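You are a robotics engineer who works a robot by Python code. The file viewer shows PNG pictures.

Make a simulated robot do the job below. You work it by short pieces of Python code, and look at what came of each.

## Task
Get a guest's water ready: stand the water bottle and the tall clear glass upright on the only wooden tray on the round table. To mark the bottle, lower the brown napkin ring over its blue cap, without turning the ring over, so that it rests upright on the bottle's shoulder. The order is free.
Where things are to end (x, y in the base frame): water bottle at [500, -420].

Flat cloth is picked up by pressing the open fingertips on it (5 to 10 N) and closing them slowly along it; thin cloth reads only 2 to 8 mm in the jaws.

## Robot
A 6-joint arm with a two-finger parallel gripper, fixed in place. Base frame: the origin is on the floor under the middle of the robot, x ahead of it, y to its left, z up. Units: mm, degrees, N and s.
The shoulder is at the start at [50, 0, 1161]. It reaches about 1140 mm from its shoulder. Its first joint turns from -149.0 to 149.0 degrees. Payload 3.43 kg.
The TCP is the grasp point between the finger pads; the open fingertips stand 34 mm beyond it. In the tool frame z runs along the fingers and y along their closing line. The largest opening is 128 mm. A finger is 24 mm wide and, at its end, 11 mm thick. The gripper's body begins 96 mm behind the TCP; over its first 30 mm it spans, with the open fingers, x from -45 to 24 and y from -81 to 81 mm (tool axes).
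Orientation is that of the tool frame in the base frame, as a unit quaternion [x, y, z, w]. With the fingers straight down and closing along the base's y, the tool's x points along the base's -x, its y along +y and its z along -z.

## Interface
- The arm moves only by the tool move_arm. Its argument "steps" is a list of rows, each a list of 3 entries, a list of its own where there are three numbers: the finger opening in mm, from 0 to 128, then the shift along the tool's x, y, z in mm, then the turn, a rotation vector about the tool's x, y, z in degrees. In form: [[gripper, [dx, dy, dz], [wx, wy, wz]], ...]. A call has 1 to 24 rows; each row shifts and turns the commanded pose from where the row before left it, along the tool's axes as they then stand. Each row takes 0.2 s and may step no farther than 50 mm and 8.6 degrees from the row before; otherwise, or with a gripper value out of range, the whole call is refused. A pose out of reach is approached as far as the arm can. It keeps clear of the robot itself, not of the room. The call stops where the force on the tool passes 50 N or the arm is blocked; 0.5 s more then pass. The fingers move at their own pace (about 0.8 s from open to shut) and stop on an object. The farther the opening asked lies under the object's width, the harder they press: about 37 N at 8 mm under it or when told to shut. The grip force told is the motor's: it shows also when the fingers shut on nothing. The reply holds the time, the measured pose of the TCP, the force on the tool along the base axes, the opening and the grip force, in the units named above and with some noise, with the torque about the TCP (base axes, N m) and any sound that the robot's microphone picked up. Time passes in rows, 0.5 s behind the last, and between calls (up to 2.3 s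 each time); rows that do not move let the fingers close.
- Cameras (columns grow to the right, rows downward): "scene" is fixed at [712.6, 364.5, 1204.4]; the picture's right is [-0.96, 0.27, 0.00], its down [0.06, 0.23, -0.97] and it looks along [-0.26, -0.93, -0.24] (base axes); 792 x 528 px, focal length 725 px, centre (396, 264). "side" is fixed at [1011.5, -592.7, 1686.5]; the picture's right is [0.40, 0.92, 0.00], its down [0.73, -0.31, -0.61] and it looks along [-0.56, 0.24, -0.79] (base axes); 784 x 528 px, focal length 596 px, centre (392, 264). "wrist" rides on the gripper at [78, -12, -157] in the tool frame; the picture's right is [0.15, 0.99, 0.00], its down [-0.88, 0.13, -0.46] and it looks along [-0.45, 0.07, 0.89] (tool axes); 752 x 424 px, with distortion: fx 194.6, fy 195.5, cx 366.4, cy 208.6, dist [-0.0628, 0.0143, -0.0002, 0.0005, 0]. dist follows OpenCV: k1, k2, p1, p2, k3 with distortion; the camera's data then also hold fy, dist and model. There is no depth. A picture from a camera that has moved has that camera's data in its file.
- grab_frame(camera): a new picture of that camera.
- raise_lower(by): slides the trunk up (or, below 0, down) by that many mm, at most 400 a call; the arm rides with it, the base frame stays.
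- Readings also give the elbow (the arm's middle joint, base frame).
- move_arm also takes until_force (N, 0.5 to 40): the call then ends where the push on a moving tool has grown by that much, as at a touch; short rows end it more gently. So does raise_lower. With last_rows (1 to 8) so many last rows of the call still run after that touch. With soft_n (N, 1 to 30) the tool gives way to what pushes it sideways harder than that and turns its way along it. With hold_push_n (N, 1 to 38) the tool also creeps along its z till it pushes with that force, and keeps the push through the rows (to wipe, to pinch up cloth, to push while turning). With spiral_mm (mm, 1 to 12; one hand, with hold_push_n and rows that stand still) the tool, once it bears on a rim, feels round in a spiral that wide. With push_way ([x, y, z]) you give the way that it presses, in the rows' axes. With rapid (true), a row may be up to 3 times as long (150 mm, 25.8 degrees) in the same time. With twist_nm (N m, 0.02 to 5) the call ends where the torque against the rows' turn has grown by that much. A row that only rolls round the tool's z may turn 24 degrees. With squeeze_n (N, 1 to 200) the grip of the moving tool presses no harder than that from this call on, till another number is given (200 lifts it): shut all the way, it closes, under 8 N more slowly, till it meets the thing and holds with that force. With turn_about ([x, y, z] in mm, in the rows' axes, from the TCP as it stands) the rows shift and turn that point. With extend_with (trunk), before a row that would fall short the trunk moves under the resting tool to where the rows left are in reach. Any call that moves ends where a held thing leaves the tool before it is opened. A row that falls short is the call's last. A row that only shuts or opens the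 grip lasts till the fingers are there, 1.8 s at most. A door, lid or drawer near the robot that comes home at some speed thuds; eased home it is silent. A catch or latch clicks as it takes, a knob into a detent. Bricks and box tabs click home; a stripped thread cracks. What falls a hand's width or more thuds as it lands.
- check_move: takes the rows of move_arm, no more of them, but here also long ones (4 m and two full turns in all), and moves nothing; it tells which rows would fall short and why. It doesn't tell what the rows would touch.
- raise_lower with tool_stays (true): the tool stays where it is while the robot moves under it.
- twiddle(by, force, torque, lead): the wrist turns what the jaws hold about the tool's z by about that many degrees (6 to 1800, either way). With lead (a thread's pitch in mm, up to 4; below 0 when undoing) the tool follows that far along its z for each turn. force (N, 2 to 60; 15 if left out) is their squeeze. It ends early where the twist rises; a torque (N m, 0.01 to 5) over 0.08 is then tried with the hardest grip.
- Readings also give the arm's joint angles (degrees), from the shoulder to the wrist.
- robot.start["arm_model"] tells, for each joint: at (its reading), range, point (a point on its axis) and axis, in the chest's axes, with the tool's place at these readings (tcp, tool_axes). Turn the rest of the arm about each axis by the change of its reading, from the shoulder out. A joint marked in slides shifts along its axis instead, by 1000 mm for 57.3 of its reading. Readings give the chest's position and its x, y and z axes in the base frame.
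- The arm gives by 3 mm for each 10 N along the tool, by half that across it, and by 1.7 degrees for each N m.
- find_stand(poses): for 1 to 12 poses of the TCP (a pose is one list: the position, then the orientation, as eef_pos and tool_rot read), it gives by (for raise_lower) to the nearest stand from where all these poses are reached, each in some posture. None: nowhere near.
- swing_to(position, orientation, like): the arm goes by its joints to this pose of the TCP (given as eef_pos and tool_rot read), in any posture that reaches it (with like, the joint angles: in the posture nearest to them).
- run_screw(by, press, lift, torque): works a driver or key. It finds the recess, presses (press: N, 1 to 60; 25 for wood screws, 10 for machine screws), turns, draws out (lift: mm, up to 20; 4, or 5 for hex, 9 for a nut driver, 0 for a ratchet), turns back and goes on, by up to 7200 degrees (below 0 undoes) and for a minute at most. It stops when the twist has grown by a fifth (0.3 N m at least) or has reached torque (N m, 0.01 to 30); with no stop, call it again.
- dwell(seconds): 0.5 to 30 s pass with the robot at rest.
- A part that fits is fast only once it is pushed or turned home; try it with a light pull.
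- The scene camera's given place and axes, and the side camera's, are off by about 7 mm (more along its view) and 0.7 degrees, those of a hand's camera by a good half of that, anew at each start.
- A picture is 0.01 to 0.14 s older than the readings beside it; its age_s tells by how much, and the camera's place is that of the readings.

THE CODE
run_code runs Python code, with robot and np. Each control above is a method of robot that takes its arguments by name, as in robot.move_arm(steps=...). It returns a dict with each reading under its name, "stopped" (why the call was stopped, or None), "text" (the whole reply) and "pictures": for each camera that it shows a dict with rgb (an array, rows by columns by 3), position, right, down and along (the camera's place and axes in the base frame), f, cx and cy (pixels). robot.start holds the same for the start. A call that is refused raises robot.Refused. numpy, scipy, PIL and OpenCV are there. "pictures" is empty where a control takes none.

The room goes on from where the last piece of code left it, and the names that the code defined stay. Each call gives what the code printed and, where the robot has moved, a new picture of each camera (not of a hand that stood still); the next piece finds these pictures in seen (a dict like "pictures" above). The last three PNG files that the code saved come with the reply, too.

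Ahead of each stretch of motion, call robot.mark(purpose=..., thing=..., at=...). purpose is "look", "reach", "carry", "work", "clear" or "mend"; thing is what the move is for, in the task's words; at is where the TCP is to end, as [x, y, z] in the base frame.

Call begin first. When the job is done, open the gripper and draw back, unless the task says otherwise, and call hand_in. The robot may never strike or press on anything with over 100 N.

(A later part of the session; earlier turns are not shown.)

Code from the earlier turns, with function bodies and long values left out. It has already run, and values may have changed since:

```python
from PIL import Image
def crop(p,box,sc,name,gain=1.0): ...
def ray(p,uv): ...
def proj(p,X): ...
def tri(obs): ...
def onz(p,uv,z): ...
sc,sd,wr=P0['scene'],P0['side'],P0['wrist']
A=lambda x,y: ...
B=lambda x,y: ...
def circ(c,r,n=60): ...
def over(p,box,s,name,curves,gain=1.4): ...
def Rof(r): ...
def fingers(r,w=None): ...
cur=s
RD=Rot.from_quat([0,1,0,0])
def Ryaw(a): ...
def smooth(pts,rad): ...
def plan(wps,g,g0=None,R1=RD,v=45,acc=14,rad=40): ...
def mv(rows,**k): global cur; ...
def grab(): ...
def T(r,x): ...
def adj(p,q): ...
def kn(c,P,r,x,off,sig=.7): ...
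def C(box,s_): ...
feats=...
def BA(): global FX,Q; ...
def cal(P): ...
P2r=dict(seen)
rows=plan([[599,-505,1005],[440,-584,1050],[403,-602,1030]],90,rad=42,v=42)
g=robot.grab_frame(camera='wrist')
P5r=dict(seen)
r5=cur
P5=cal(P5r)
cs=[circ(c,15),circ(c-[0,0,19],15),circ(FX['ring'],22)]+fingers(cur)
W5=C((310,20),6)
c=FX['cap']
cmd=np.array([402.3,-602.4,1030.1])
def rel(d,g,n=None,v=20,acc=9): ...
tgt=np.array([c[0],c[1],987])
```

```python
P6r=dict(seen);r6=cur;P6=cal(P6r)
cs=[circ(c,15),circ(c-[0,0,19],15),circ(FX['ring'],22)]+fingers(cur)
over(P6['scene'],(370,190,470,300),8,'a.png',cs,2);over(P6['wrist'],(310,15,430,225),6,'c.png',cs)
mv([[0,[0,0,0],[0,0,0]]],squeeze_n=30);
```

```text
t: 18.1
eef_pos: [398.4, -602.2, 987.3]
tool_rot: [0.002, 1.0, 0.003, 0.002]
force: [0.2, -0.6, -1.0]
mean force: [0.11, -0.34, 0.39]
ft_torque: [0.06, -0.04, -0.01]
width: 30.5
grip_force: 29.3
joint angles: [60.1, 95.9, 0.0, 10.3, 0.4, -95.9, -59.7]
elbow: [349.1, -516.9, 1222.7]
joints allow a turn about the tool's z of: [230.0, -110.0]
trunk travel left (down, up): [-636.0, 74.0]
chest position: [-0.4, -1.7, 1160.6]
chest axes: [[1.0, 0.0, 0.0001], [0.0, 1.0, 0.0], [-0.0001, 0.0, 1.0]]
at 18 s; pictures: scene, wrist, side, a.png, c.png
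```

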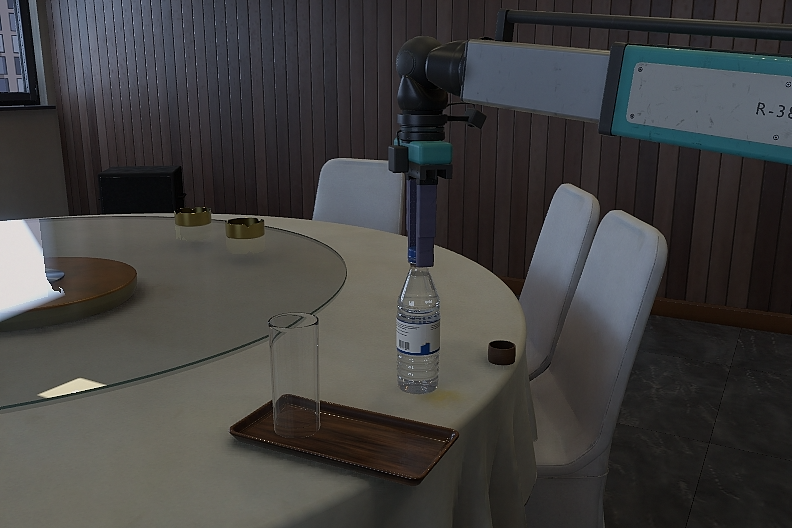

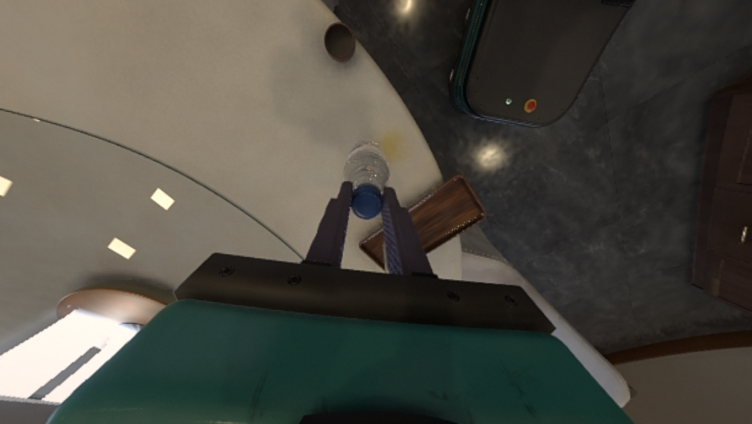

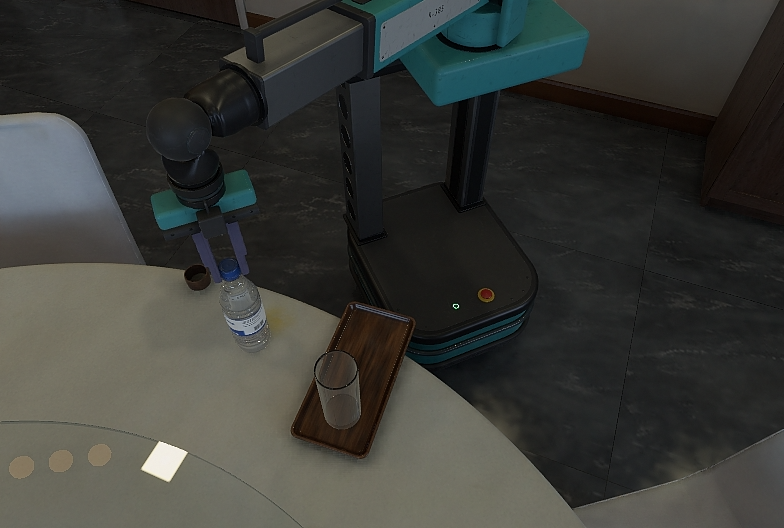

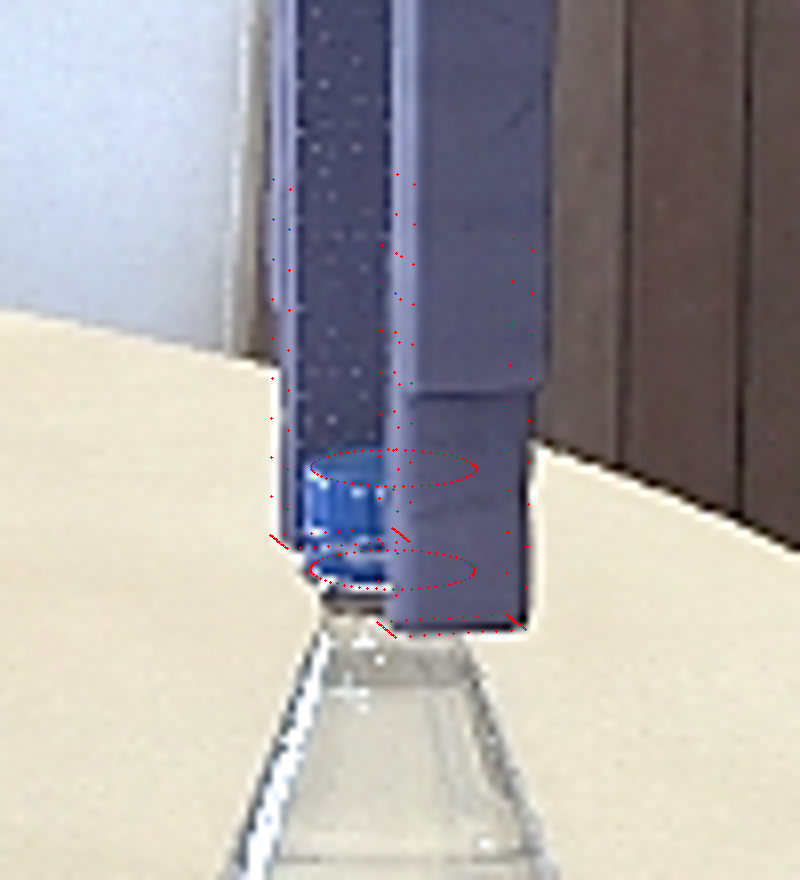

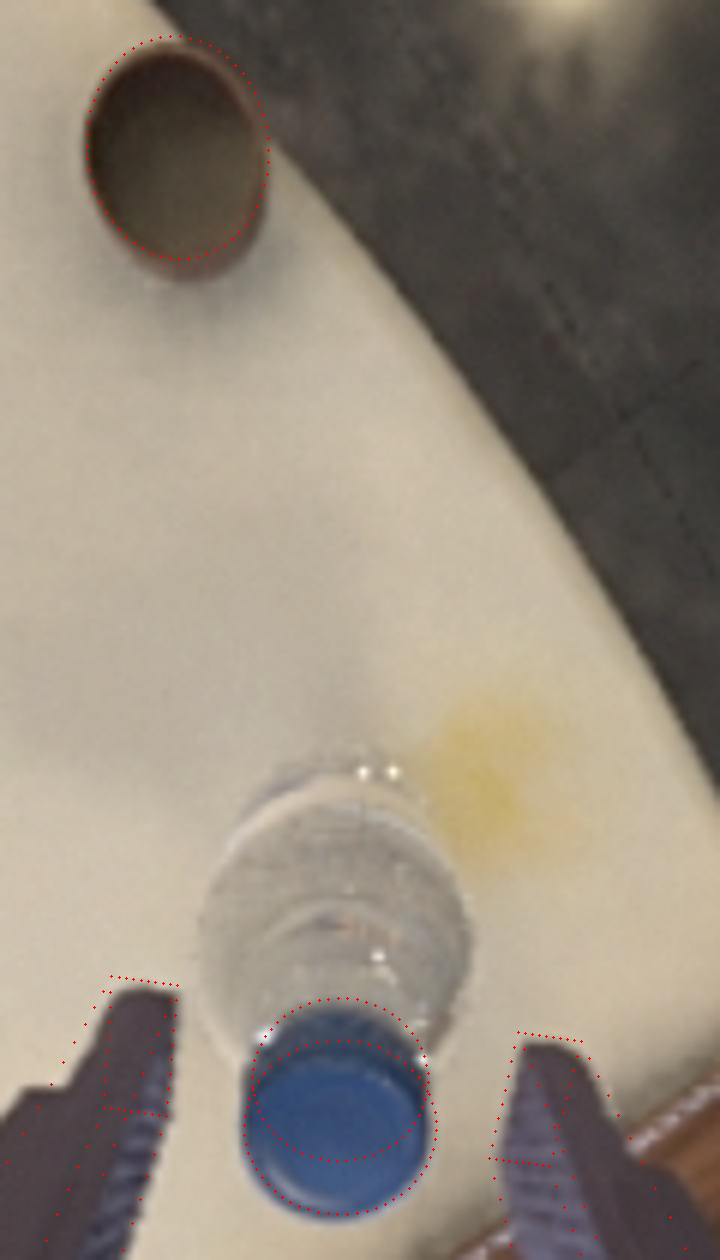

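```python
P7r=dict(seen);r7=cur
robot.mark(purpose='carry',thing='water bottle',at=[498.5,-420.5,993])
mv(plan([[398.4,-602.2,1042],[498,-420.5,1042],[498,-420.5,1005]],0,rad=30,v=32,acc=9));
```

```text
t: 20.9
eef_pos: [500.2, -419.5, 1003.3]
tool_rot: [-0.001, 1.0, -0.003, -0.001]
force: [0.1, -0.3, -4.0]
ft_torque: [0.02, 0.03, 0.01]
width: 30.6
grip_force: 29.3
joint angles: [42.9, 98.2, 0.0, 5.8, -0.2, -98.0, -43.0]
elbow: [426.8, -351.4, 1234.4]
joints allow a turn about the tool's z of: [210.0, -130.0]
trunk travel left (down, up): [-636.0, 74.0]
chest position: [-0.0, -1.9, 1160.6]
chest axes: [[1.0, 0.0, -0.0002], [0.0, 1.0, 0.0002], [0.0002, -0.0002, 1.0]]
at 21 s; pictures: scene, wrist, side
```

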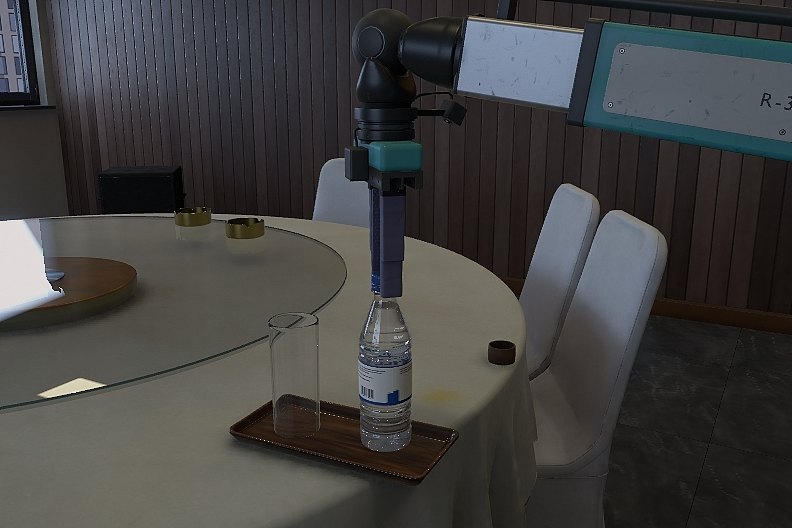

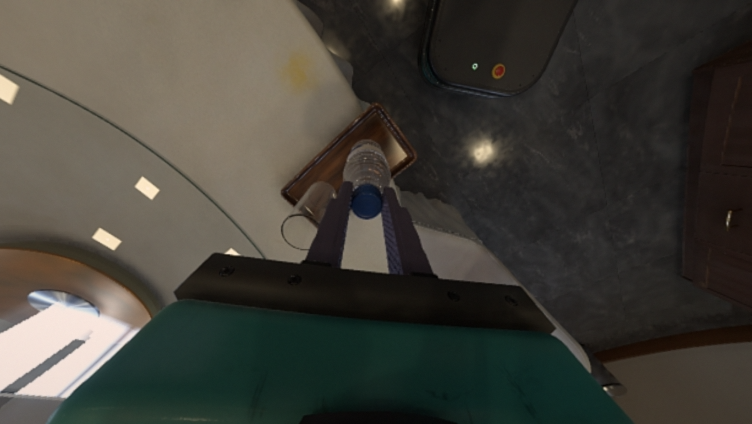

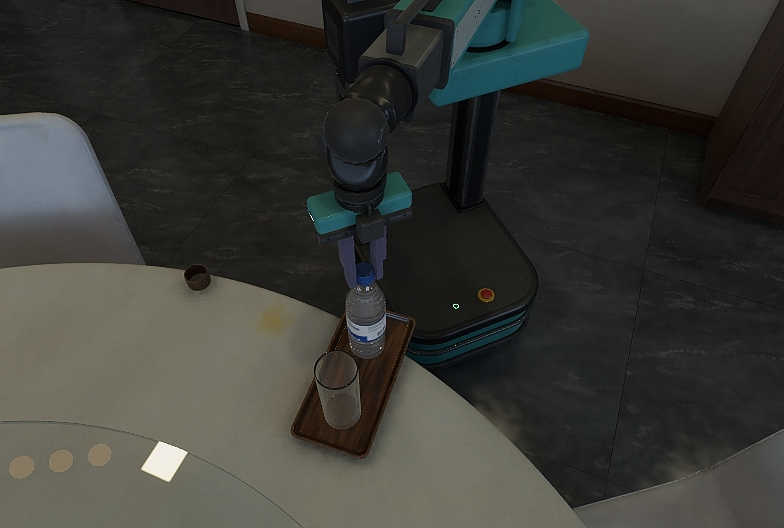

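```python
P8r=dict(seen);r8=cur
mv([[0,[1,-.5,3],[0,0,0]]]*2+[[0,[0,0,2],[0,0,0]]]*7,until_force=5);
```

```text
t: 22.7
eef_pos: [497.2, -420.6, 994.1]
tool_rot: [-0.001, 1.0, -0.003, -0.001]
force: [-0.1, -0.1, -5.5]
ft_torque: [-0.01, 0.01, 0.01]
width: 30.6
grip_force: 28.6
joint angles: [43.2, 97.3, 0.0, 5.7, -0.2, -97.1, -43.3]
elbow: [425.7, -349.6, 1225.2]
joints allow a turn about the tool's z of: [210.0, -130.0]
trunk travel left (down, up): [-636.0, 74.0]
chest position: [-0.1, -1.9, 1160.6]
chest axes: [[1.0, 0.0, -0.0001], [0.0, 1.0, 0.0002], [0.0001, -0.0002, 1.0]]
stopped in row 6: the force on the tool changed by as much as was asked; the commanded pose now lies on the row's line, as far along as the tool got
at 23 s; pictures: scene, wrist, side
```

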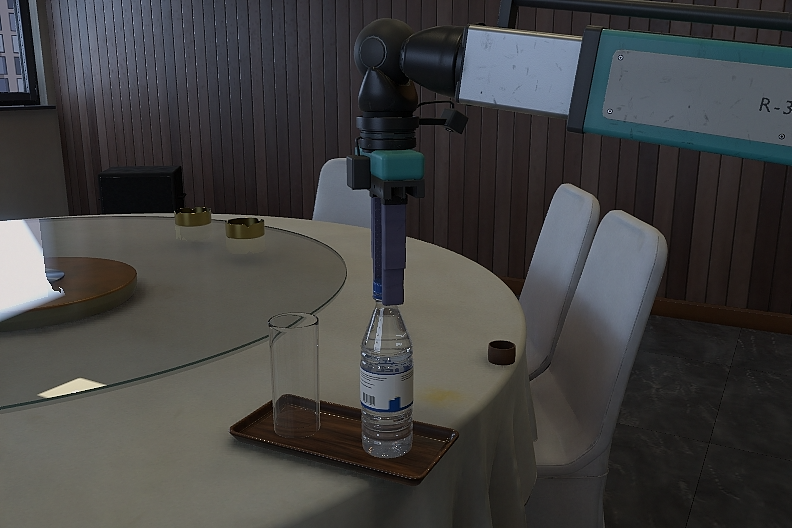

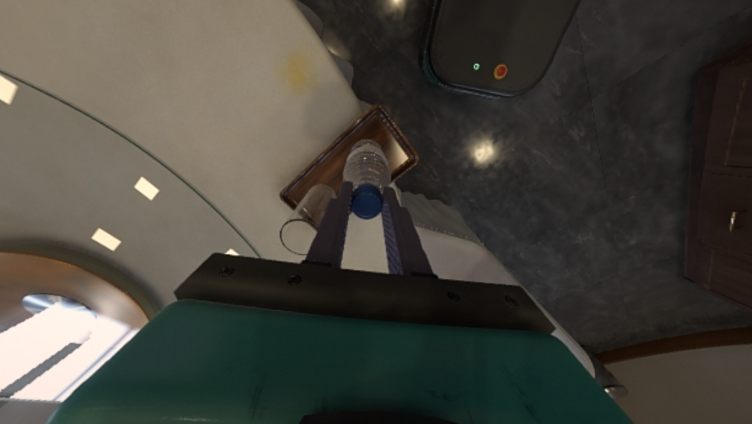

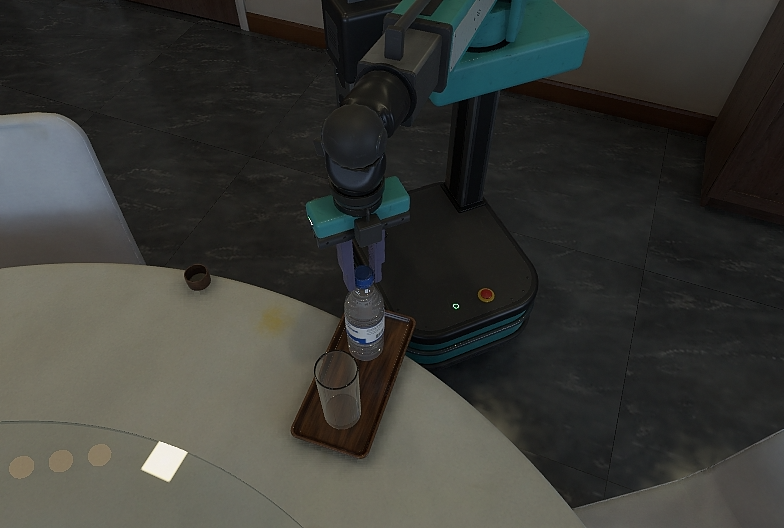

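```python
P9r=dict(seen);r9=cur
mv([[0,[0,0,1.6],[0,0,0]]])
robot.mark(purpose='clear',thing='water bottle',at=[497,-421,1040])
mv([[72,[0,0,0],[0,0,0]]])
P10r=grab();r10=cur
robot.mark(purpose='reach',thing='brown napkin ring',at=[236,-665,845])
mv(plan([[497.2,-420.6,1062],[400,-512,1035],[236,-665,910],[236,-665,845]],72,rad=32,v=44));
```

```text
t: 23.0
eef_pos: [497.1, -420.7, 994.0]
tool_rot: [-0.001, 1.0, -0.003, 0.0]
force: [-0.1, 0.9, 0.0]
ft_torque: [0.03, -0.06, 0.04]
width: 30.6
grip_force: 29.2
joint angles: [43.2, 97.3, 0.0, 5.7, -0.2, -97.1, -43.3]
elbow: [425.7, -349.6, 1225.2]
joints allow a turn about the tool's z of: [210.0, -130.0]
trunk travel left (down, up): [-636.0, 74.0]
chest position: [-0.4, -1.7, 1160.7]
chest axes: [[1.0, 0.0, 0.0001], [0.0, 1.0, 0.0], [-0.0001, 0.0, 1.0]]
t: 24.6
eef_pos: [496.8, -421.1, 993.9]
tool_rot: [-0.001, 1.0, -0.003, 0.0]
force: [-0.6, 0.4, -0.3]
mean force: [-0.36, -0.08, -0.97]
ft_torque: [0.0, 0.01, -0.02]
width: 71.6
grip_force: 0.2
joint angles: [43.3, 97.2, 0.0, 5.7, -0.2, -97.1, -43.3]
elbow: [424.5, -353.0, 1225.1]
joints allow a turn about the tool's z of: [210.0, -120.0]
trunk travel left (down, up): [-636.0, 74.0]
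chest position: [-0.3, -1.7, 1160.6]
chest axes: [[1.0, 0.0, 0.0001], [0.0, 1.0, 0.0], [-0.0001, 0.0, 1.0]]
t: 28.1
eef_pos: [236.5, -665.4, 840.7]
tool_rot: [-0.001, 1.0, -0.002, 0.0]
force: [0.4, 0.3, 0.5]
ft_torque: [0.01, 0.0, 0.02]
width: 71.6
grip_force: 0.1
joint angles: [74.3, 83.9, 0.0, 9.9, -0.1, -83.6, -74.4]
elbow: [209.6, -567.9, 1099.8]
joints allow a turn about the tool's z of: [240.0, -90.0]
trunk travel left (down, up): [-636.0, 74.0]
chest position: [-0.5, -1.7, 1160.6]
chest axes: [[1.0, 0.0, 0.0002], [0.0, 1.0, 0.0], [-0.0002, 0.0, 1.0]]
at 28 s; pictures: scene, wrist, side
```

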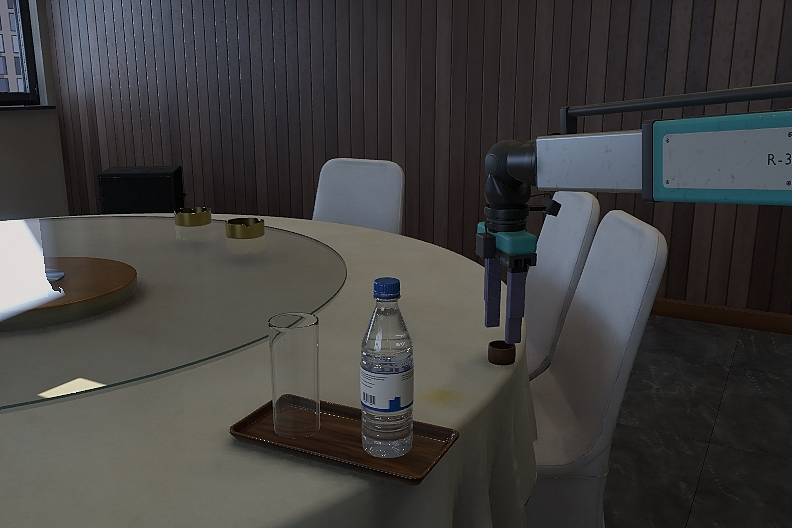

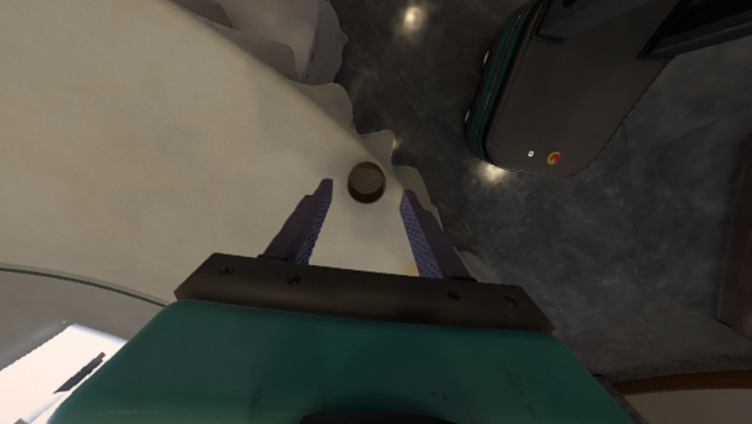

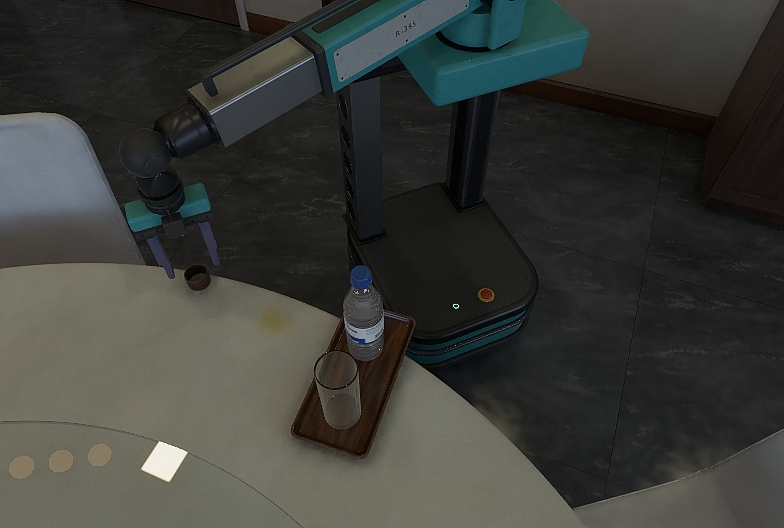

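```python
P11r=dict(seen);r11=cur;P11=cal(P11r);P10=cal(P10r)
rg=FX['ring']
c2,e=tri([(P11['scene'],(386.3,281)),(P11['side'],(360.5,272.5))]);print(c2,e)
cs=[circ(rg,22),circ(rg-[0,0,27],22)]+fingers(cur)
def mont(items,name):
    ims=[]
    for p,box,s_,cs_,gn in items:
        over(p,box,s_,'tmp.jpg.bmp',cs_,gn);ims.append(np.array(Image.open('tmp.jpg.bmp')))
    H=max(i.shape[0] for i in ims)
    Image.fromarray(np.hstack([np.pad(i,((0,H-i.shape[0]),(0,0),(0,0))) for i in ims])).save(name)
mont([(P11['scene'],(475,310,535,375),8,cs,2),(P11['side'],(160,245,225,305),8,cs,2),(P11['wrist'],(320,150,420,215),8,cs,1.8)],'a.png')
cc=[circ(c2,15),circ(c2-[0,0,19],15)]
mont([(P11['scene'],(360,265,415,330),8,cc,2),(P11['side'],(335,255,390,320),8,cc,2),(P10['wrist'],(320,160,420,225),8,cc,1.8)],'b.png')
```

```text
[ 497.5 -423.6  980. ] [0.0, 0.0]
at 28 s; pictures: a.png, b.png
```

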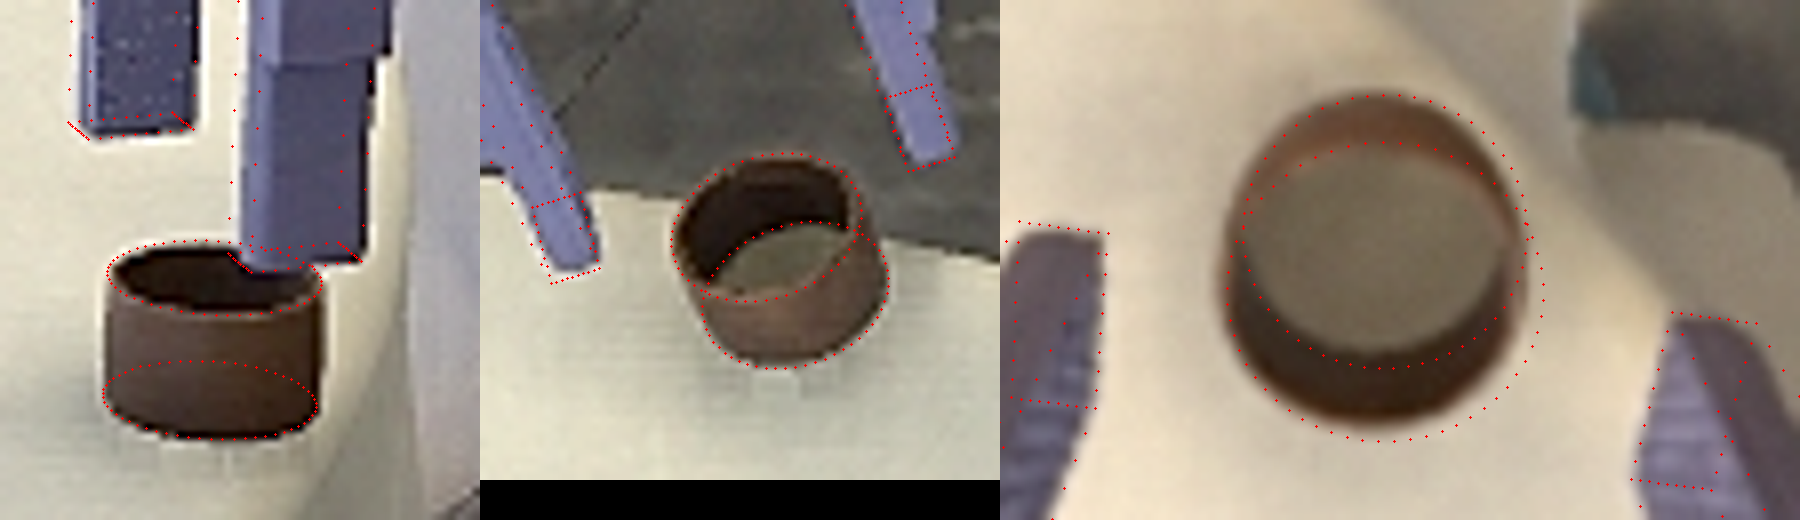

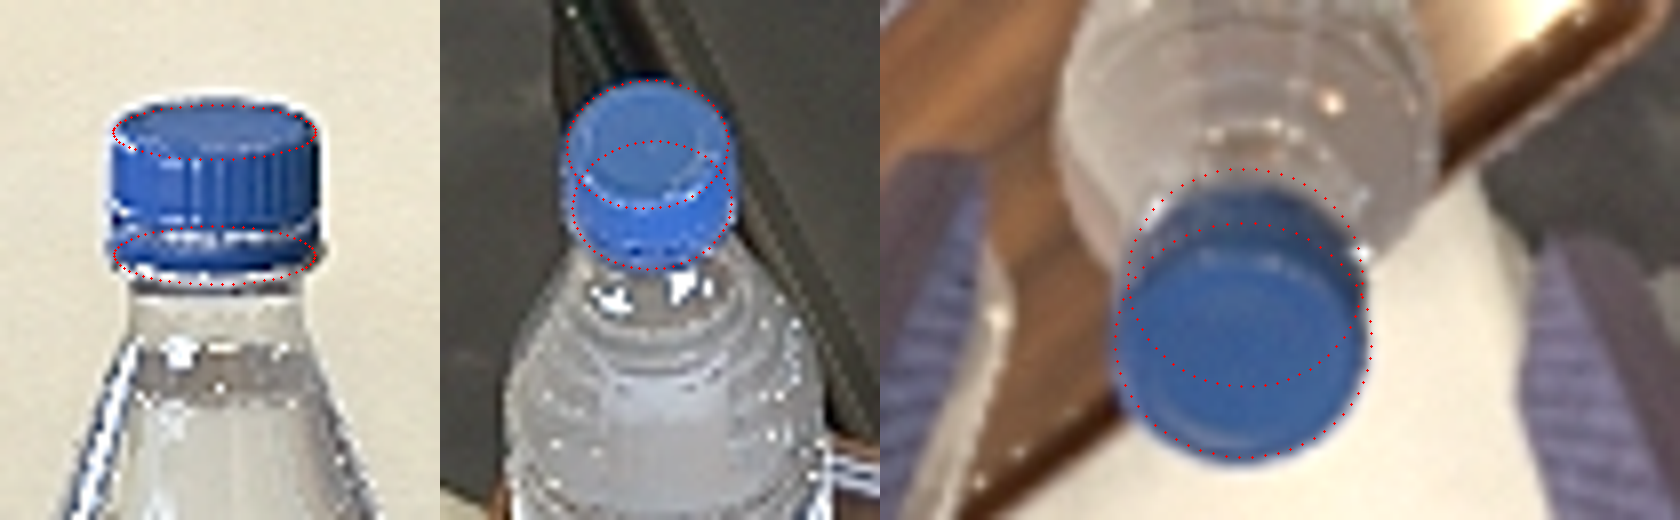

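```python
robot.mark(purpose='reach',thing='brown napkin ring',at=[235.5,-665.6,801.5])
mv(rel([-.7,-.5,-41.5],68,v=14,acc=7))
P12r=grab();r12=cur;P12=cal(P12r)
cs=[circ(rg,22),circ(rg-[0,0,27],22)]+fingers(cur)
mont([(P12['scene'],(475,310,535,385),8,cs,2),(P12['side'],(160,245,225,305),8,cs,2),(P12['wrist'],(320,160,420,230),8,cs,1.8)],'a.png')
```

```text
t: 29.4
eef_pos: [235.0, -665.6, 801.0]
tool_rot: [-0.001, 1.0, -0.002, 0.0]
force: [0.3, 0.8, -0.8]
ft_torque: [0.01, -0.01, 0.02]
width: 68.3
grip_force: 0.2
joint angles: [74.4, 80.6, 0.0, 10.2, -0.1, -80.4, -74.5]
elbow: [210.8, -569.0, 1062.6]
joints allow a turn about the tool's z of: [240.0, -90.0]
trunk travel left (down, up): [-636.0, 74.0]
chest position: [-0.4, -1.8, 1160.6]
chest axes: [[1.0, 0.0, 0.0002], [0.0, 1.0, 0.0001], [-0.0002, -0.0001, 1.0]]
at 29 s; pictures: scene, wrist, side, a.png
```

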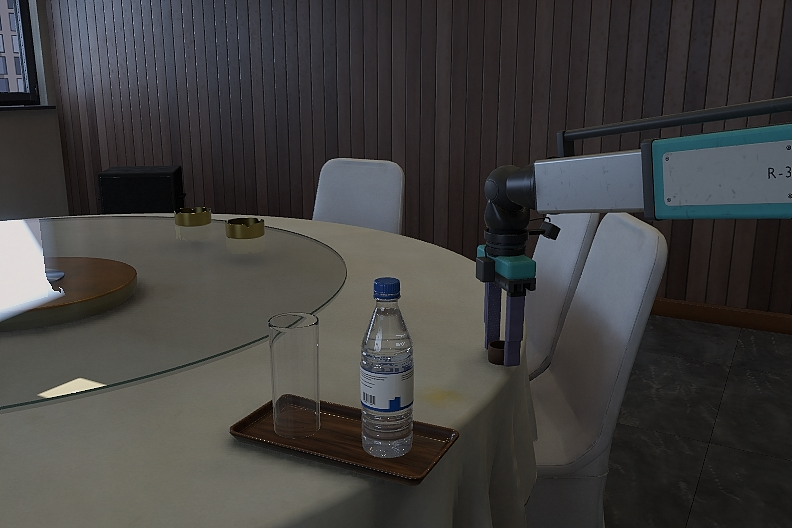

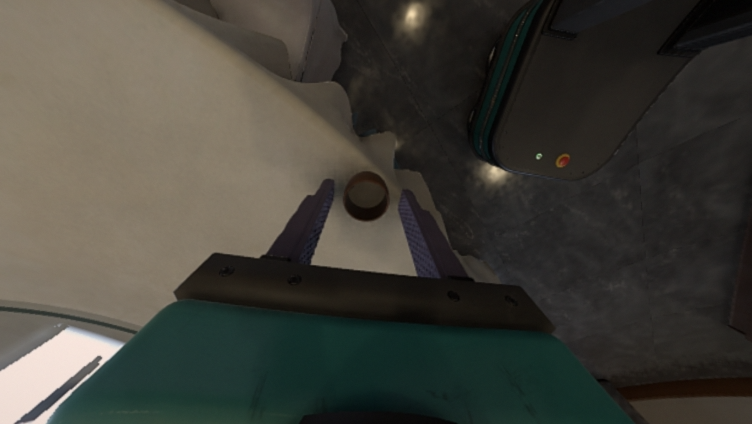

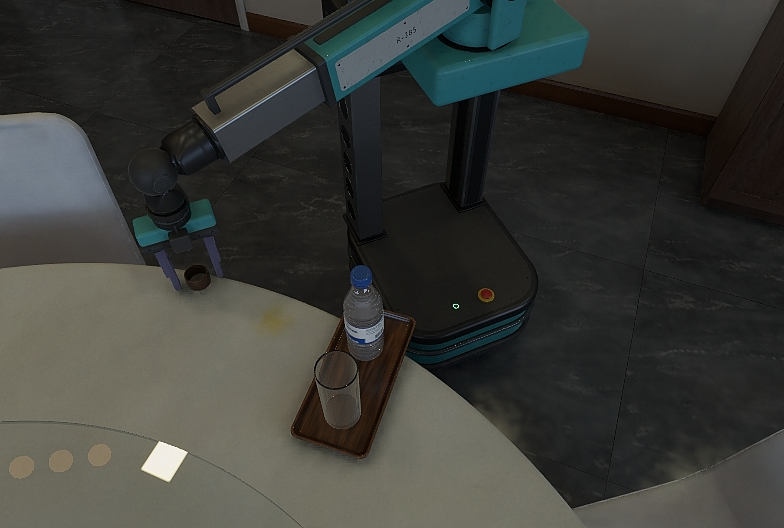

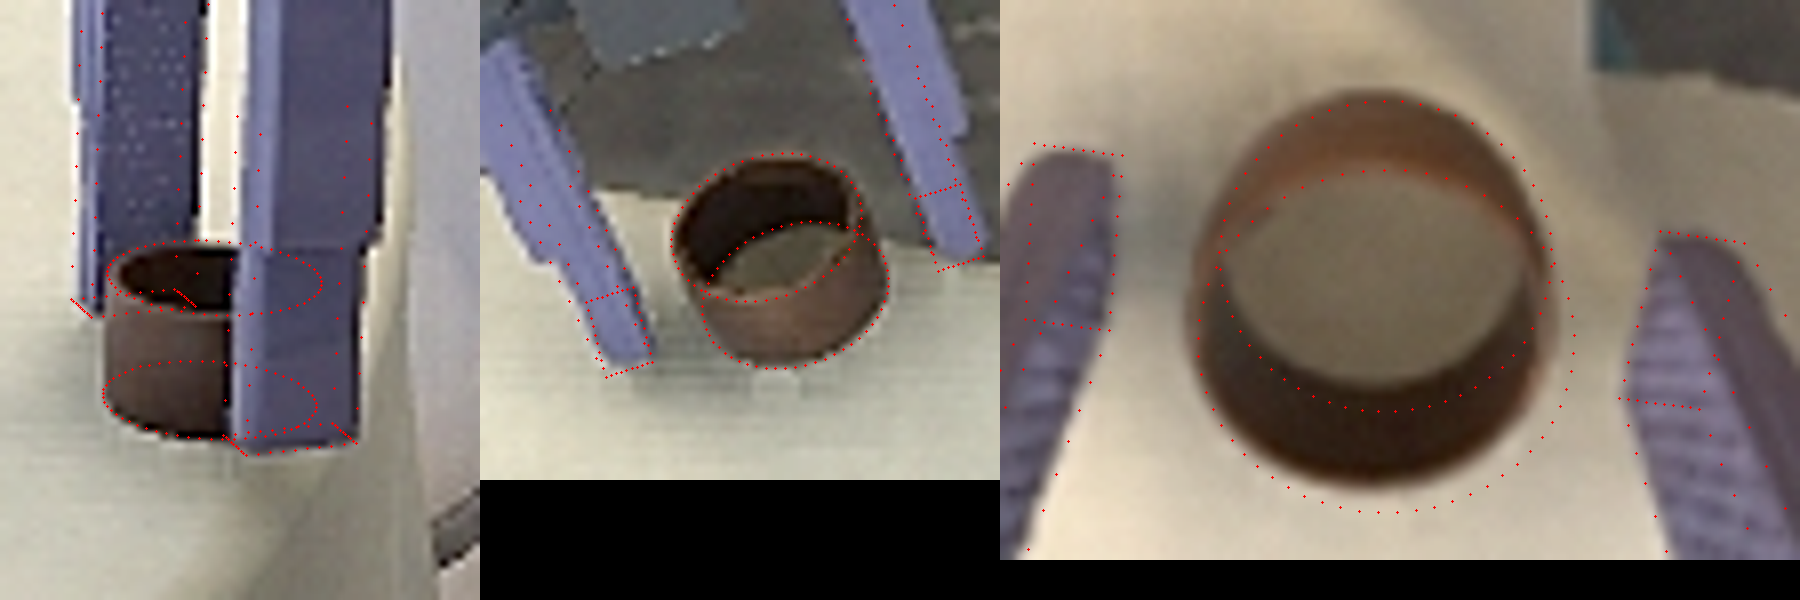

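```python
mv([[0,[0,0,0],[0,0,0]]],squeeze_n=14);
```

```text
t: 32.2
eef_pos: [234.7, -665.5, 801.1]
tool_rot: [0.0, 1.0, -0.002, 0.001]
force: [0.0, 0.2, 1.3]
mean force: [0.02, 0.14, 0.13]
ft_torque: [-0.01, 0.04, -0.01]
width: 44.5
grip_force: 10.9
joint angles: [74.5, 80.6, 0.0, 10.2, 0.1, -80.4, -74.6]
elbow: [209.1, -568.6, 1065.2]
joints allow a turn about the tool's z of: [240.0, -90.0]
trunk travel left (down, up): [-636.0, 74.0]
chest position: [-0.4, -1.7, 1160.6]
chest axes: [[1.0, 0.0, 0.0002], [0.0, 1.0, 0.0], [-0.0002, 0.0, 1.0]]
at 32 s; pictures: scene, wrist, side
```

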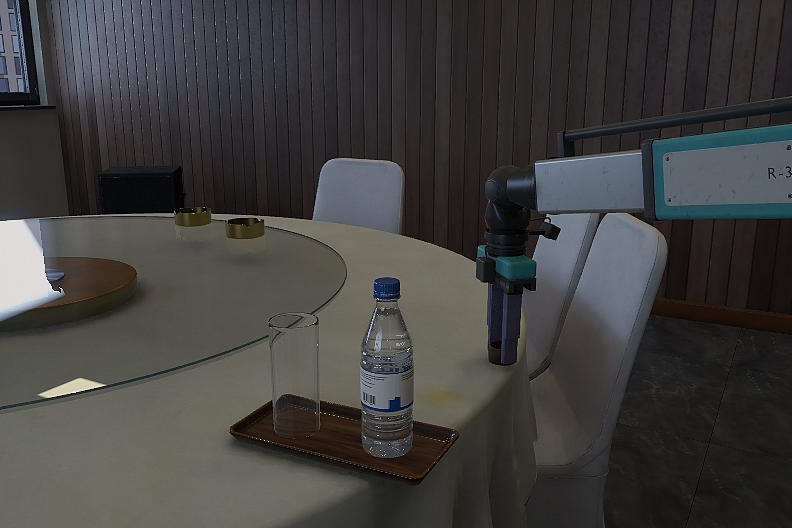

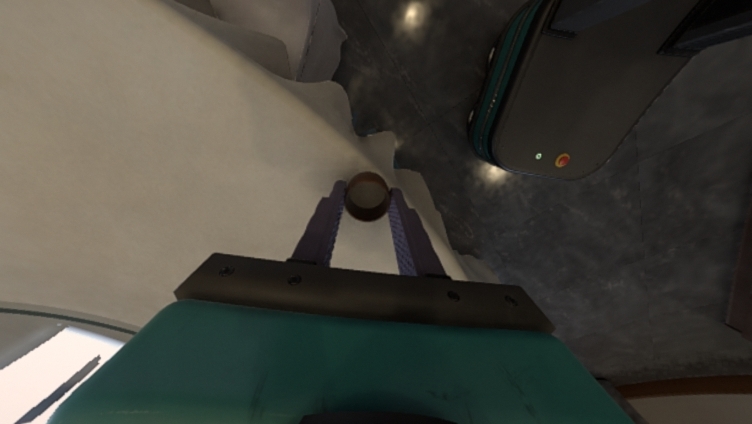

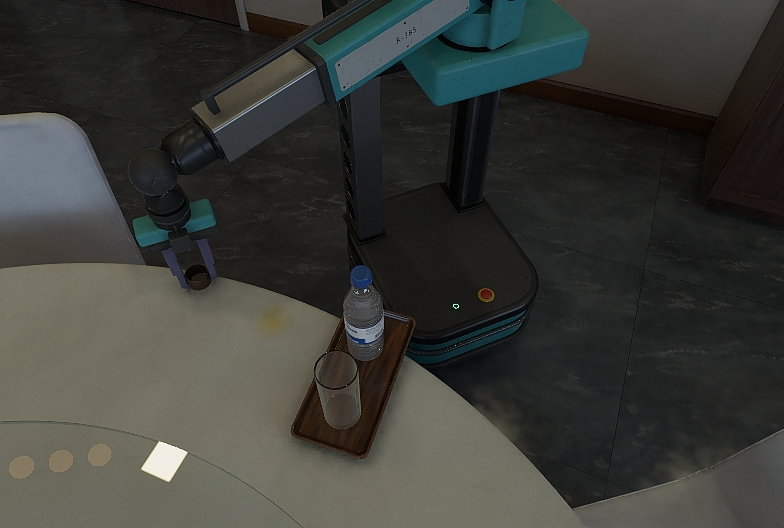

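```python
P13r=dict(seen);r13=cur
robot.mark(purpose='carry',thing='brown napkin ring',at=[498.5,-421.5,1031])
mv(plan([[234.7,-665.5,870],[400,-512,1045],[498.5,-421.5,1062],[498.5,-421.5,1031]],0,rad=40,v=42,acc=10));
P14r=grab();r14=cur;P14=cal(P14r)
cs=[circ(T(cur,[0,0,41]),22.3),circ(T(cur,[0,0,14]),22.3),circ(c2,15.3),circ(c2-[0,0,19],15.3)]
mont([(P14['scene'],(355,230,420,320),8,cs,2),(P14['side'],(330,225,395,305),8,cs,2),(P14['wrist'],(330,150,405,230),8,cs,1.8)],'a.png')
```

```text
t: 35.8
eef_pos: [500.0, -421.8, 1032.4]
tool_rot: [0.001, 1.0, 0.004, -0.002]
force: [0.1, 0.1, -0.3]
ft_torque: [-0.04, 0.03, 0.01]
width: 44.5
grip_force: 11.1
joint angles: [43.2, 100.7, 0.0, 6.4, 0.2, -101.1, -43.0]
elbow: [428.6, -356.9, 1261.7]
joints allow a turn about the tool's z of: [210.0, -130.0]
trunk travel left (down, up): [-636.0, 74.0]
chest position: [-0.3, -1.8, 1160.6]
chest axes: [[1.0, 0.0, 0.0001], [0.0, 1.0, 0.0001], [-0.0001, -0.0001, 1.0]]
at 36 s; pictures: scene, wrist, side, a.png
```

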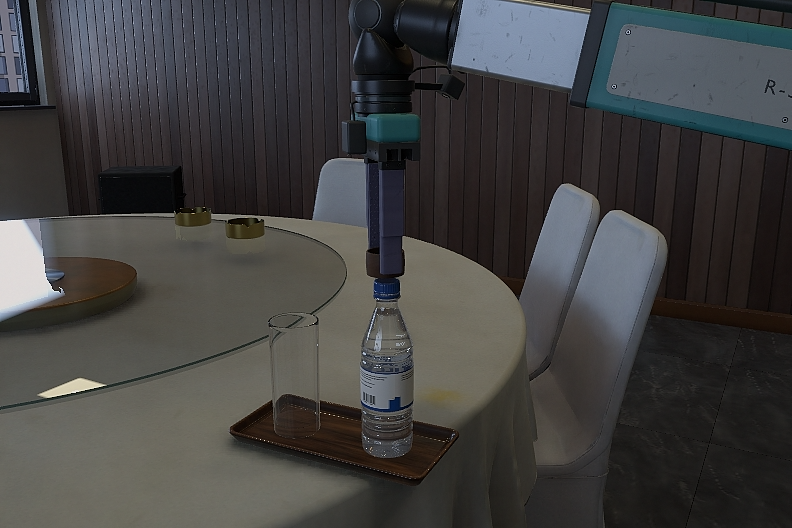

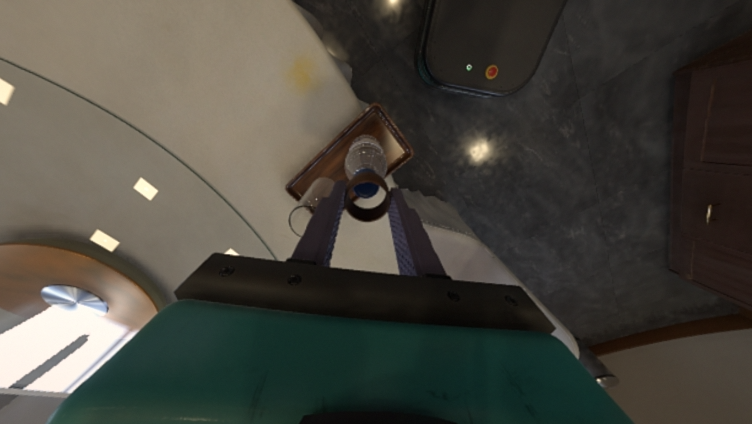

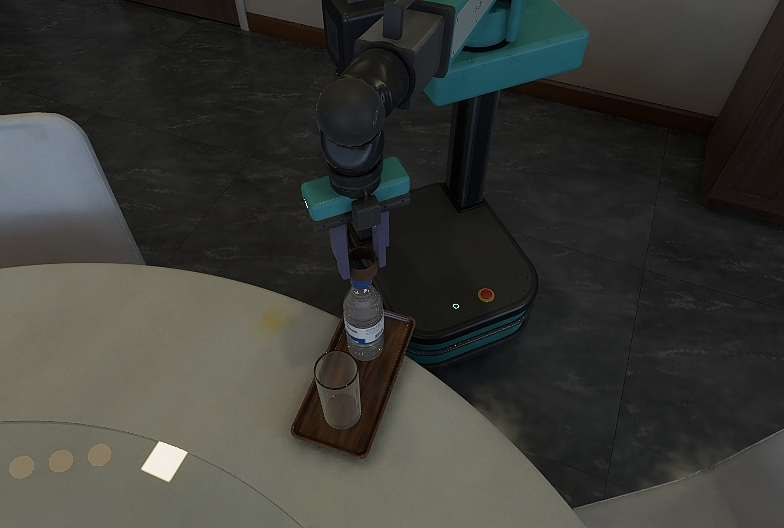

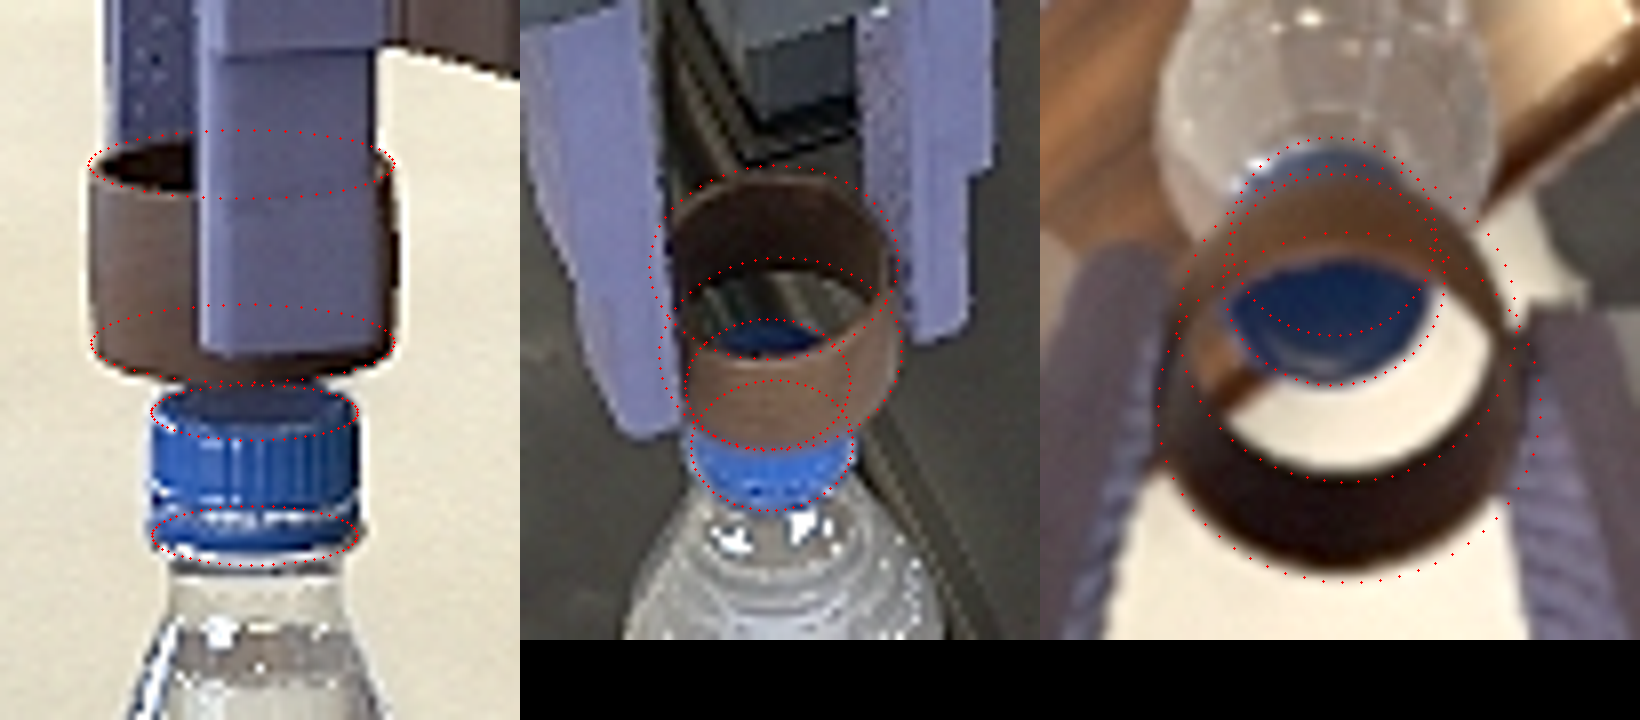

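```python
robot.mark(purpose='carry',thing='brown napkin ring',at=[497.6,-423.6,978])
mv([[0,[.9,-1.1,3],[0,0,0]],[0,[.7,-1.0,4],[0,0,0]]]+[[0,[0,0,4],[0,0,0]]]*3,until_force=2.5);
P15r=grab();r15=cur;P15=cal(P15r)
cs=[circ(T(cur,[0,0,41]),22.3),circ(T(cur,[0,0,14]),22.3),circ(c2,15.3),circ(c2-[0,0,19],15.3)]
mont([(P15['scene'],(355,240,420,330),8,cs,2),(P15['side'],(330,235,395,315),8,cs,2),(P15['wrist'],(330,150,405,230),8,cs,1.8)],'a.png')
```

```text
t: 37.2
eef_pos: [498.9, -424.6, 1013.1]
tool_rot: [0.001, 1.0, 0.003, -0.002]
force: [-0.3, 0.2, -0.1]
ft_torque: [0.03, 0.02, 0.0]
width: 44.5
grip_force: 11.2
joint angles: [43.5, 99.0, 0.0, 6.2, 0.2, -99.5, -43.4]
elbow: [431.3, -360.8, 1243.3]
joints allow a turn about the tool's z of: [210.0, -120.0]
trunk travel left (down, up): [-636.0, 74.0]
chest position: [-0.3, -1.7, 1160.6]
chest axes: [[1.0, 0.0, 0.0001], [0.0, 1.0, 0.0], [-0.0001, 0.0, 1.0]]
at 37 s; pictures: scene, wrist, side, a.png
```

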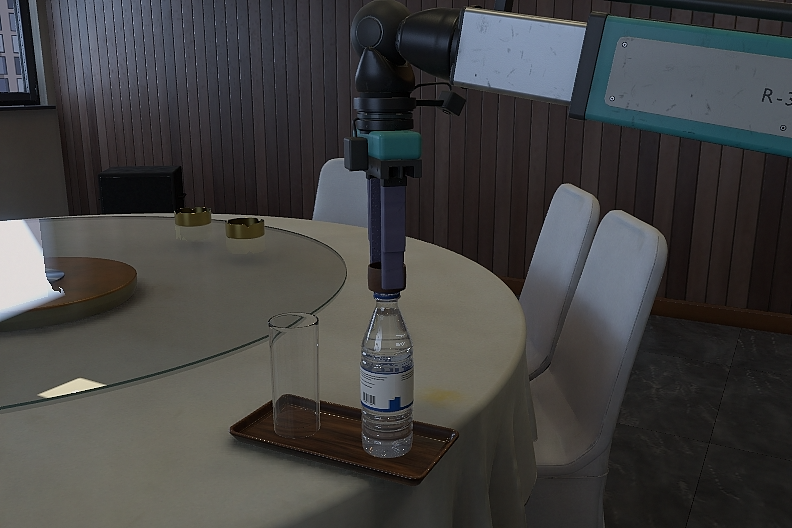

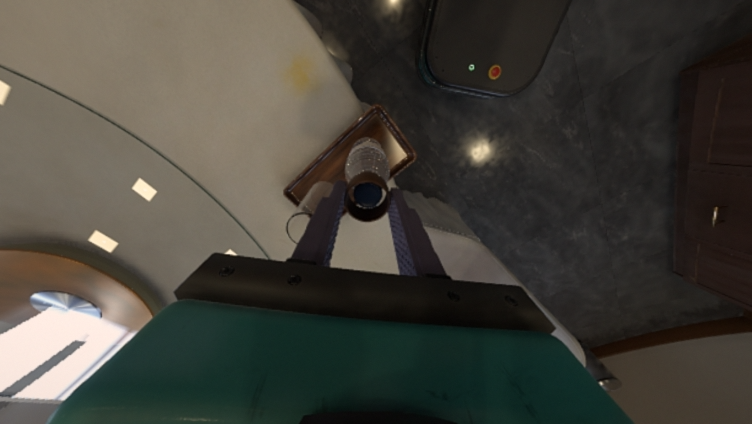

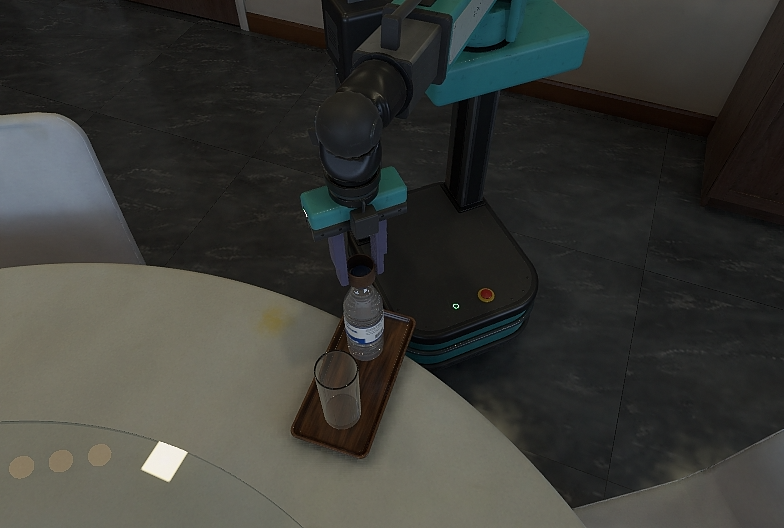

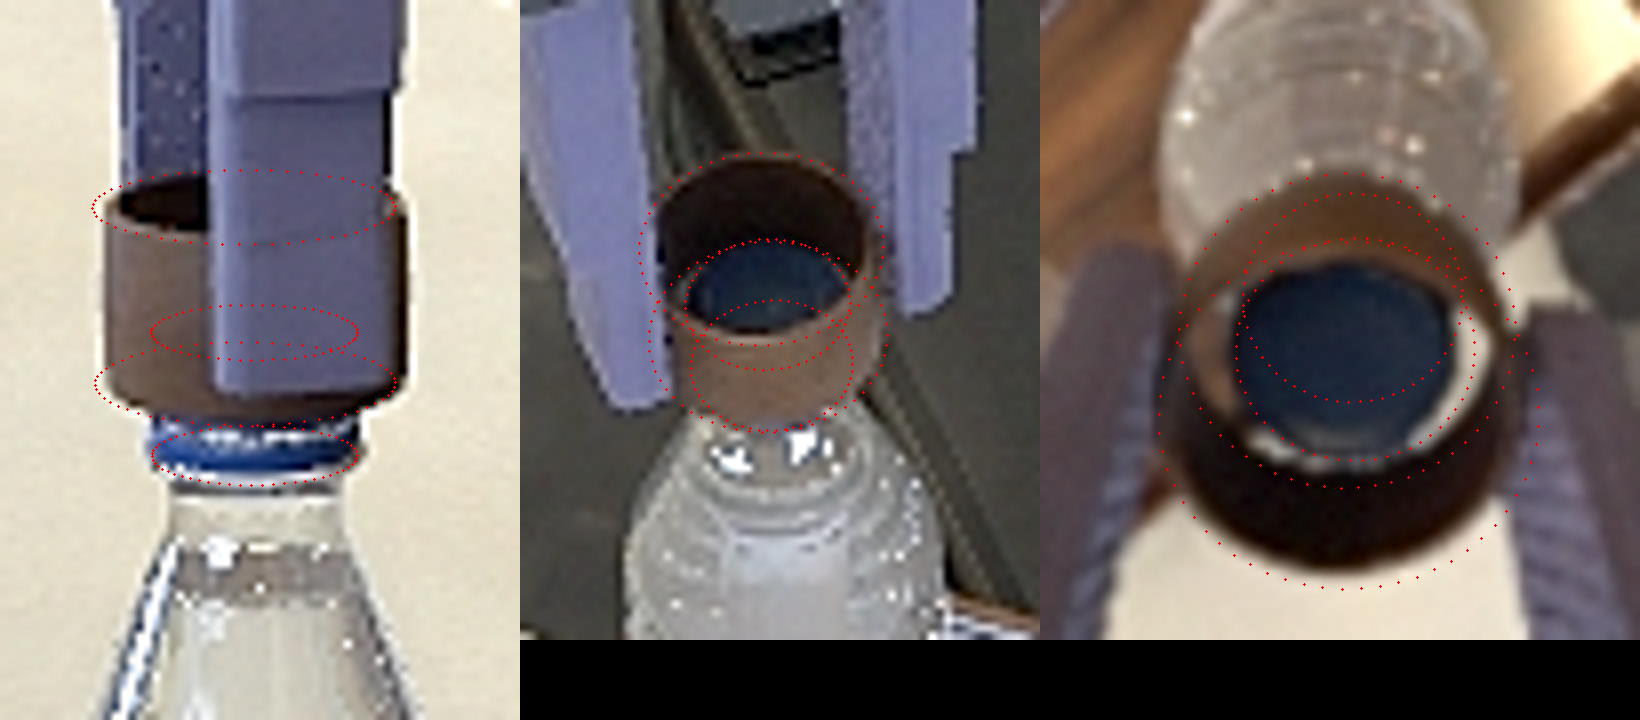

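```python
mv([[0,[0,0,5],[0,0,0]]]*6+[[0,[0,0,1.8],[0,0,0]]]*9,until_force=2.5);
P16r=grab();r16=cur;P16=cal(P16r)
mont([(P16['scene'],(355,260,420,350),8,[],2),(P16['side'],(330,245,395,325),8,[],2),(P16['wrist'],(330,150,405,230),8,[],1.8)],'a.png')
```

```text
t: 39.9
eef_pos: [499.3, -425.9, 978.0]
tool_rot: [0.001, 1.0, 0.004, -0.001]
force: [0.6, -0.2, -0.8]
ft_torque: [0.01, -0.01, 0.0]
width: 44.5
grip_force: 11.0
joint angles: [43.5, 95.8, 0.0, 5.9, 0.3, -96.2, -43.4]
elbow: [428.4, -360.2, 1212.4]
joints allow a turn about the tool's z of: [210.0, -120.0]
trunk travel left (down, up): [-636.0, 74.0]
chest position: [-0.3, -1.7, 1160.6]
chest axes: [[1.0, 0.0, 0.0001], [0.0, 1.0, 0.0], [-0.0001, 0.0, 1.0]]
stopped in row 11: the force on the tool changed by as much as was asked; the commanded pose now lies on the row's line, as far along as the tool got
at 40 s; pictures: scene, wrist, side, a.png
```

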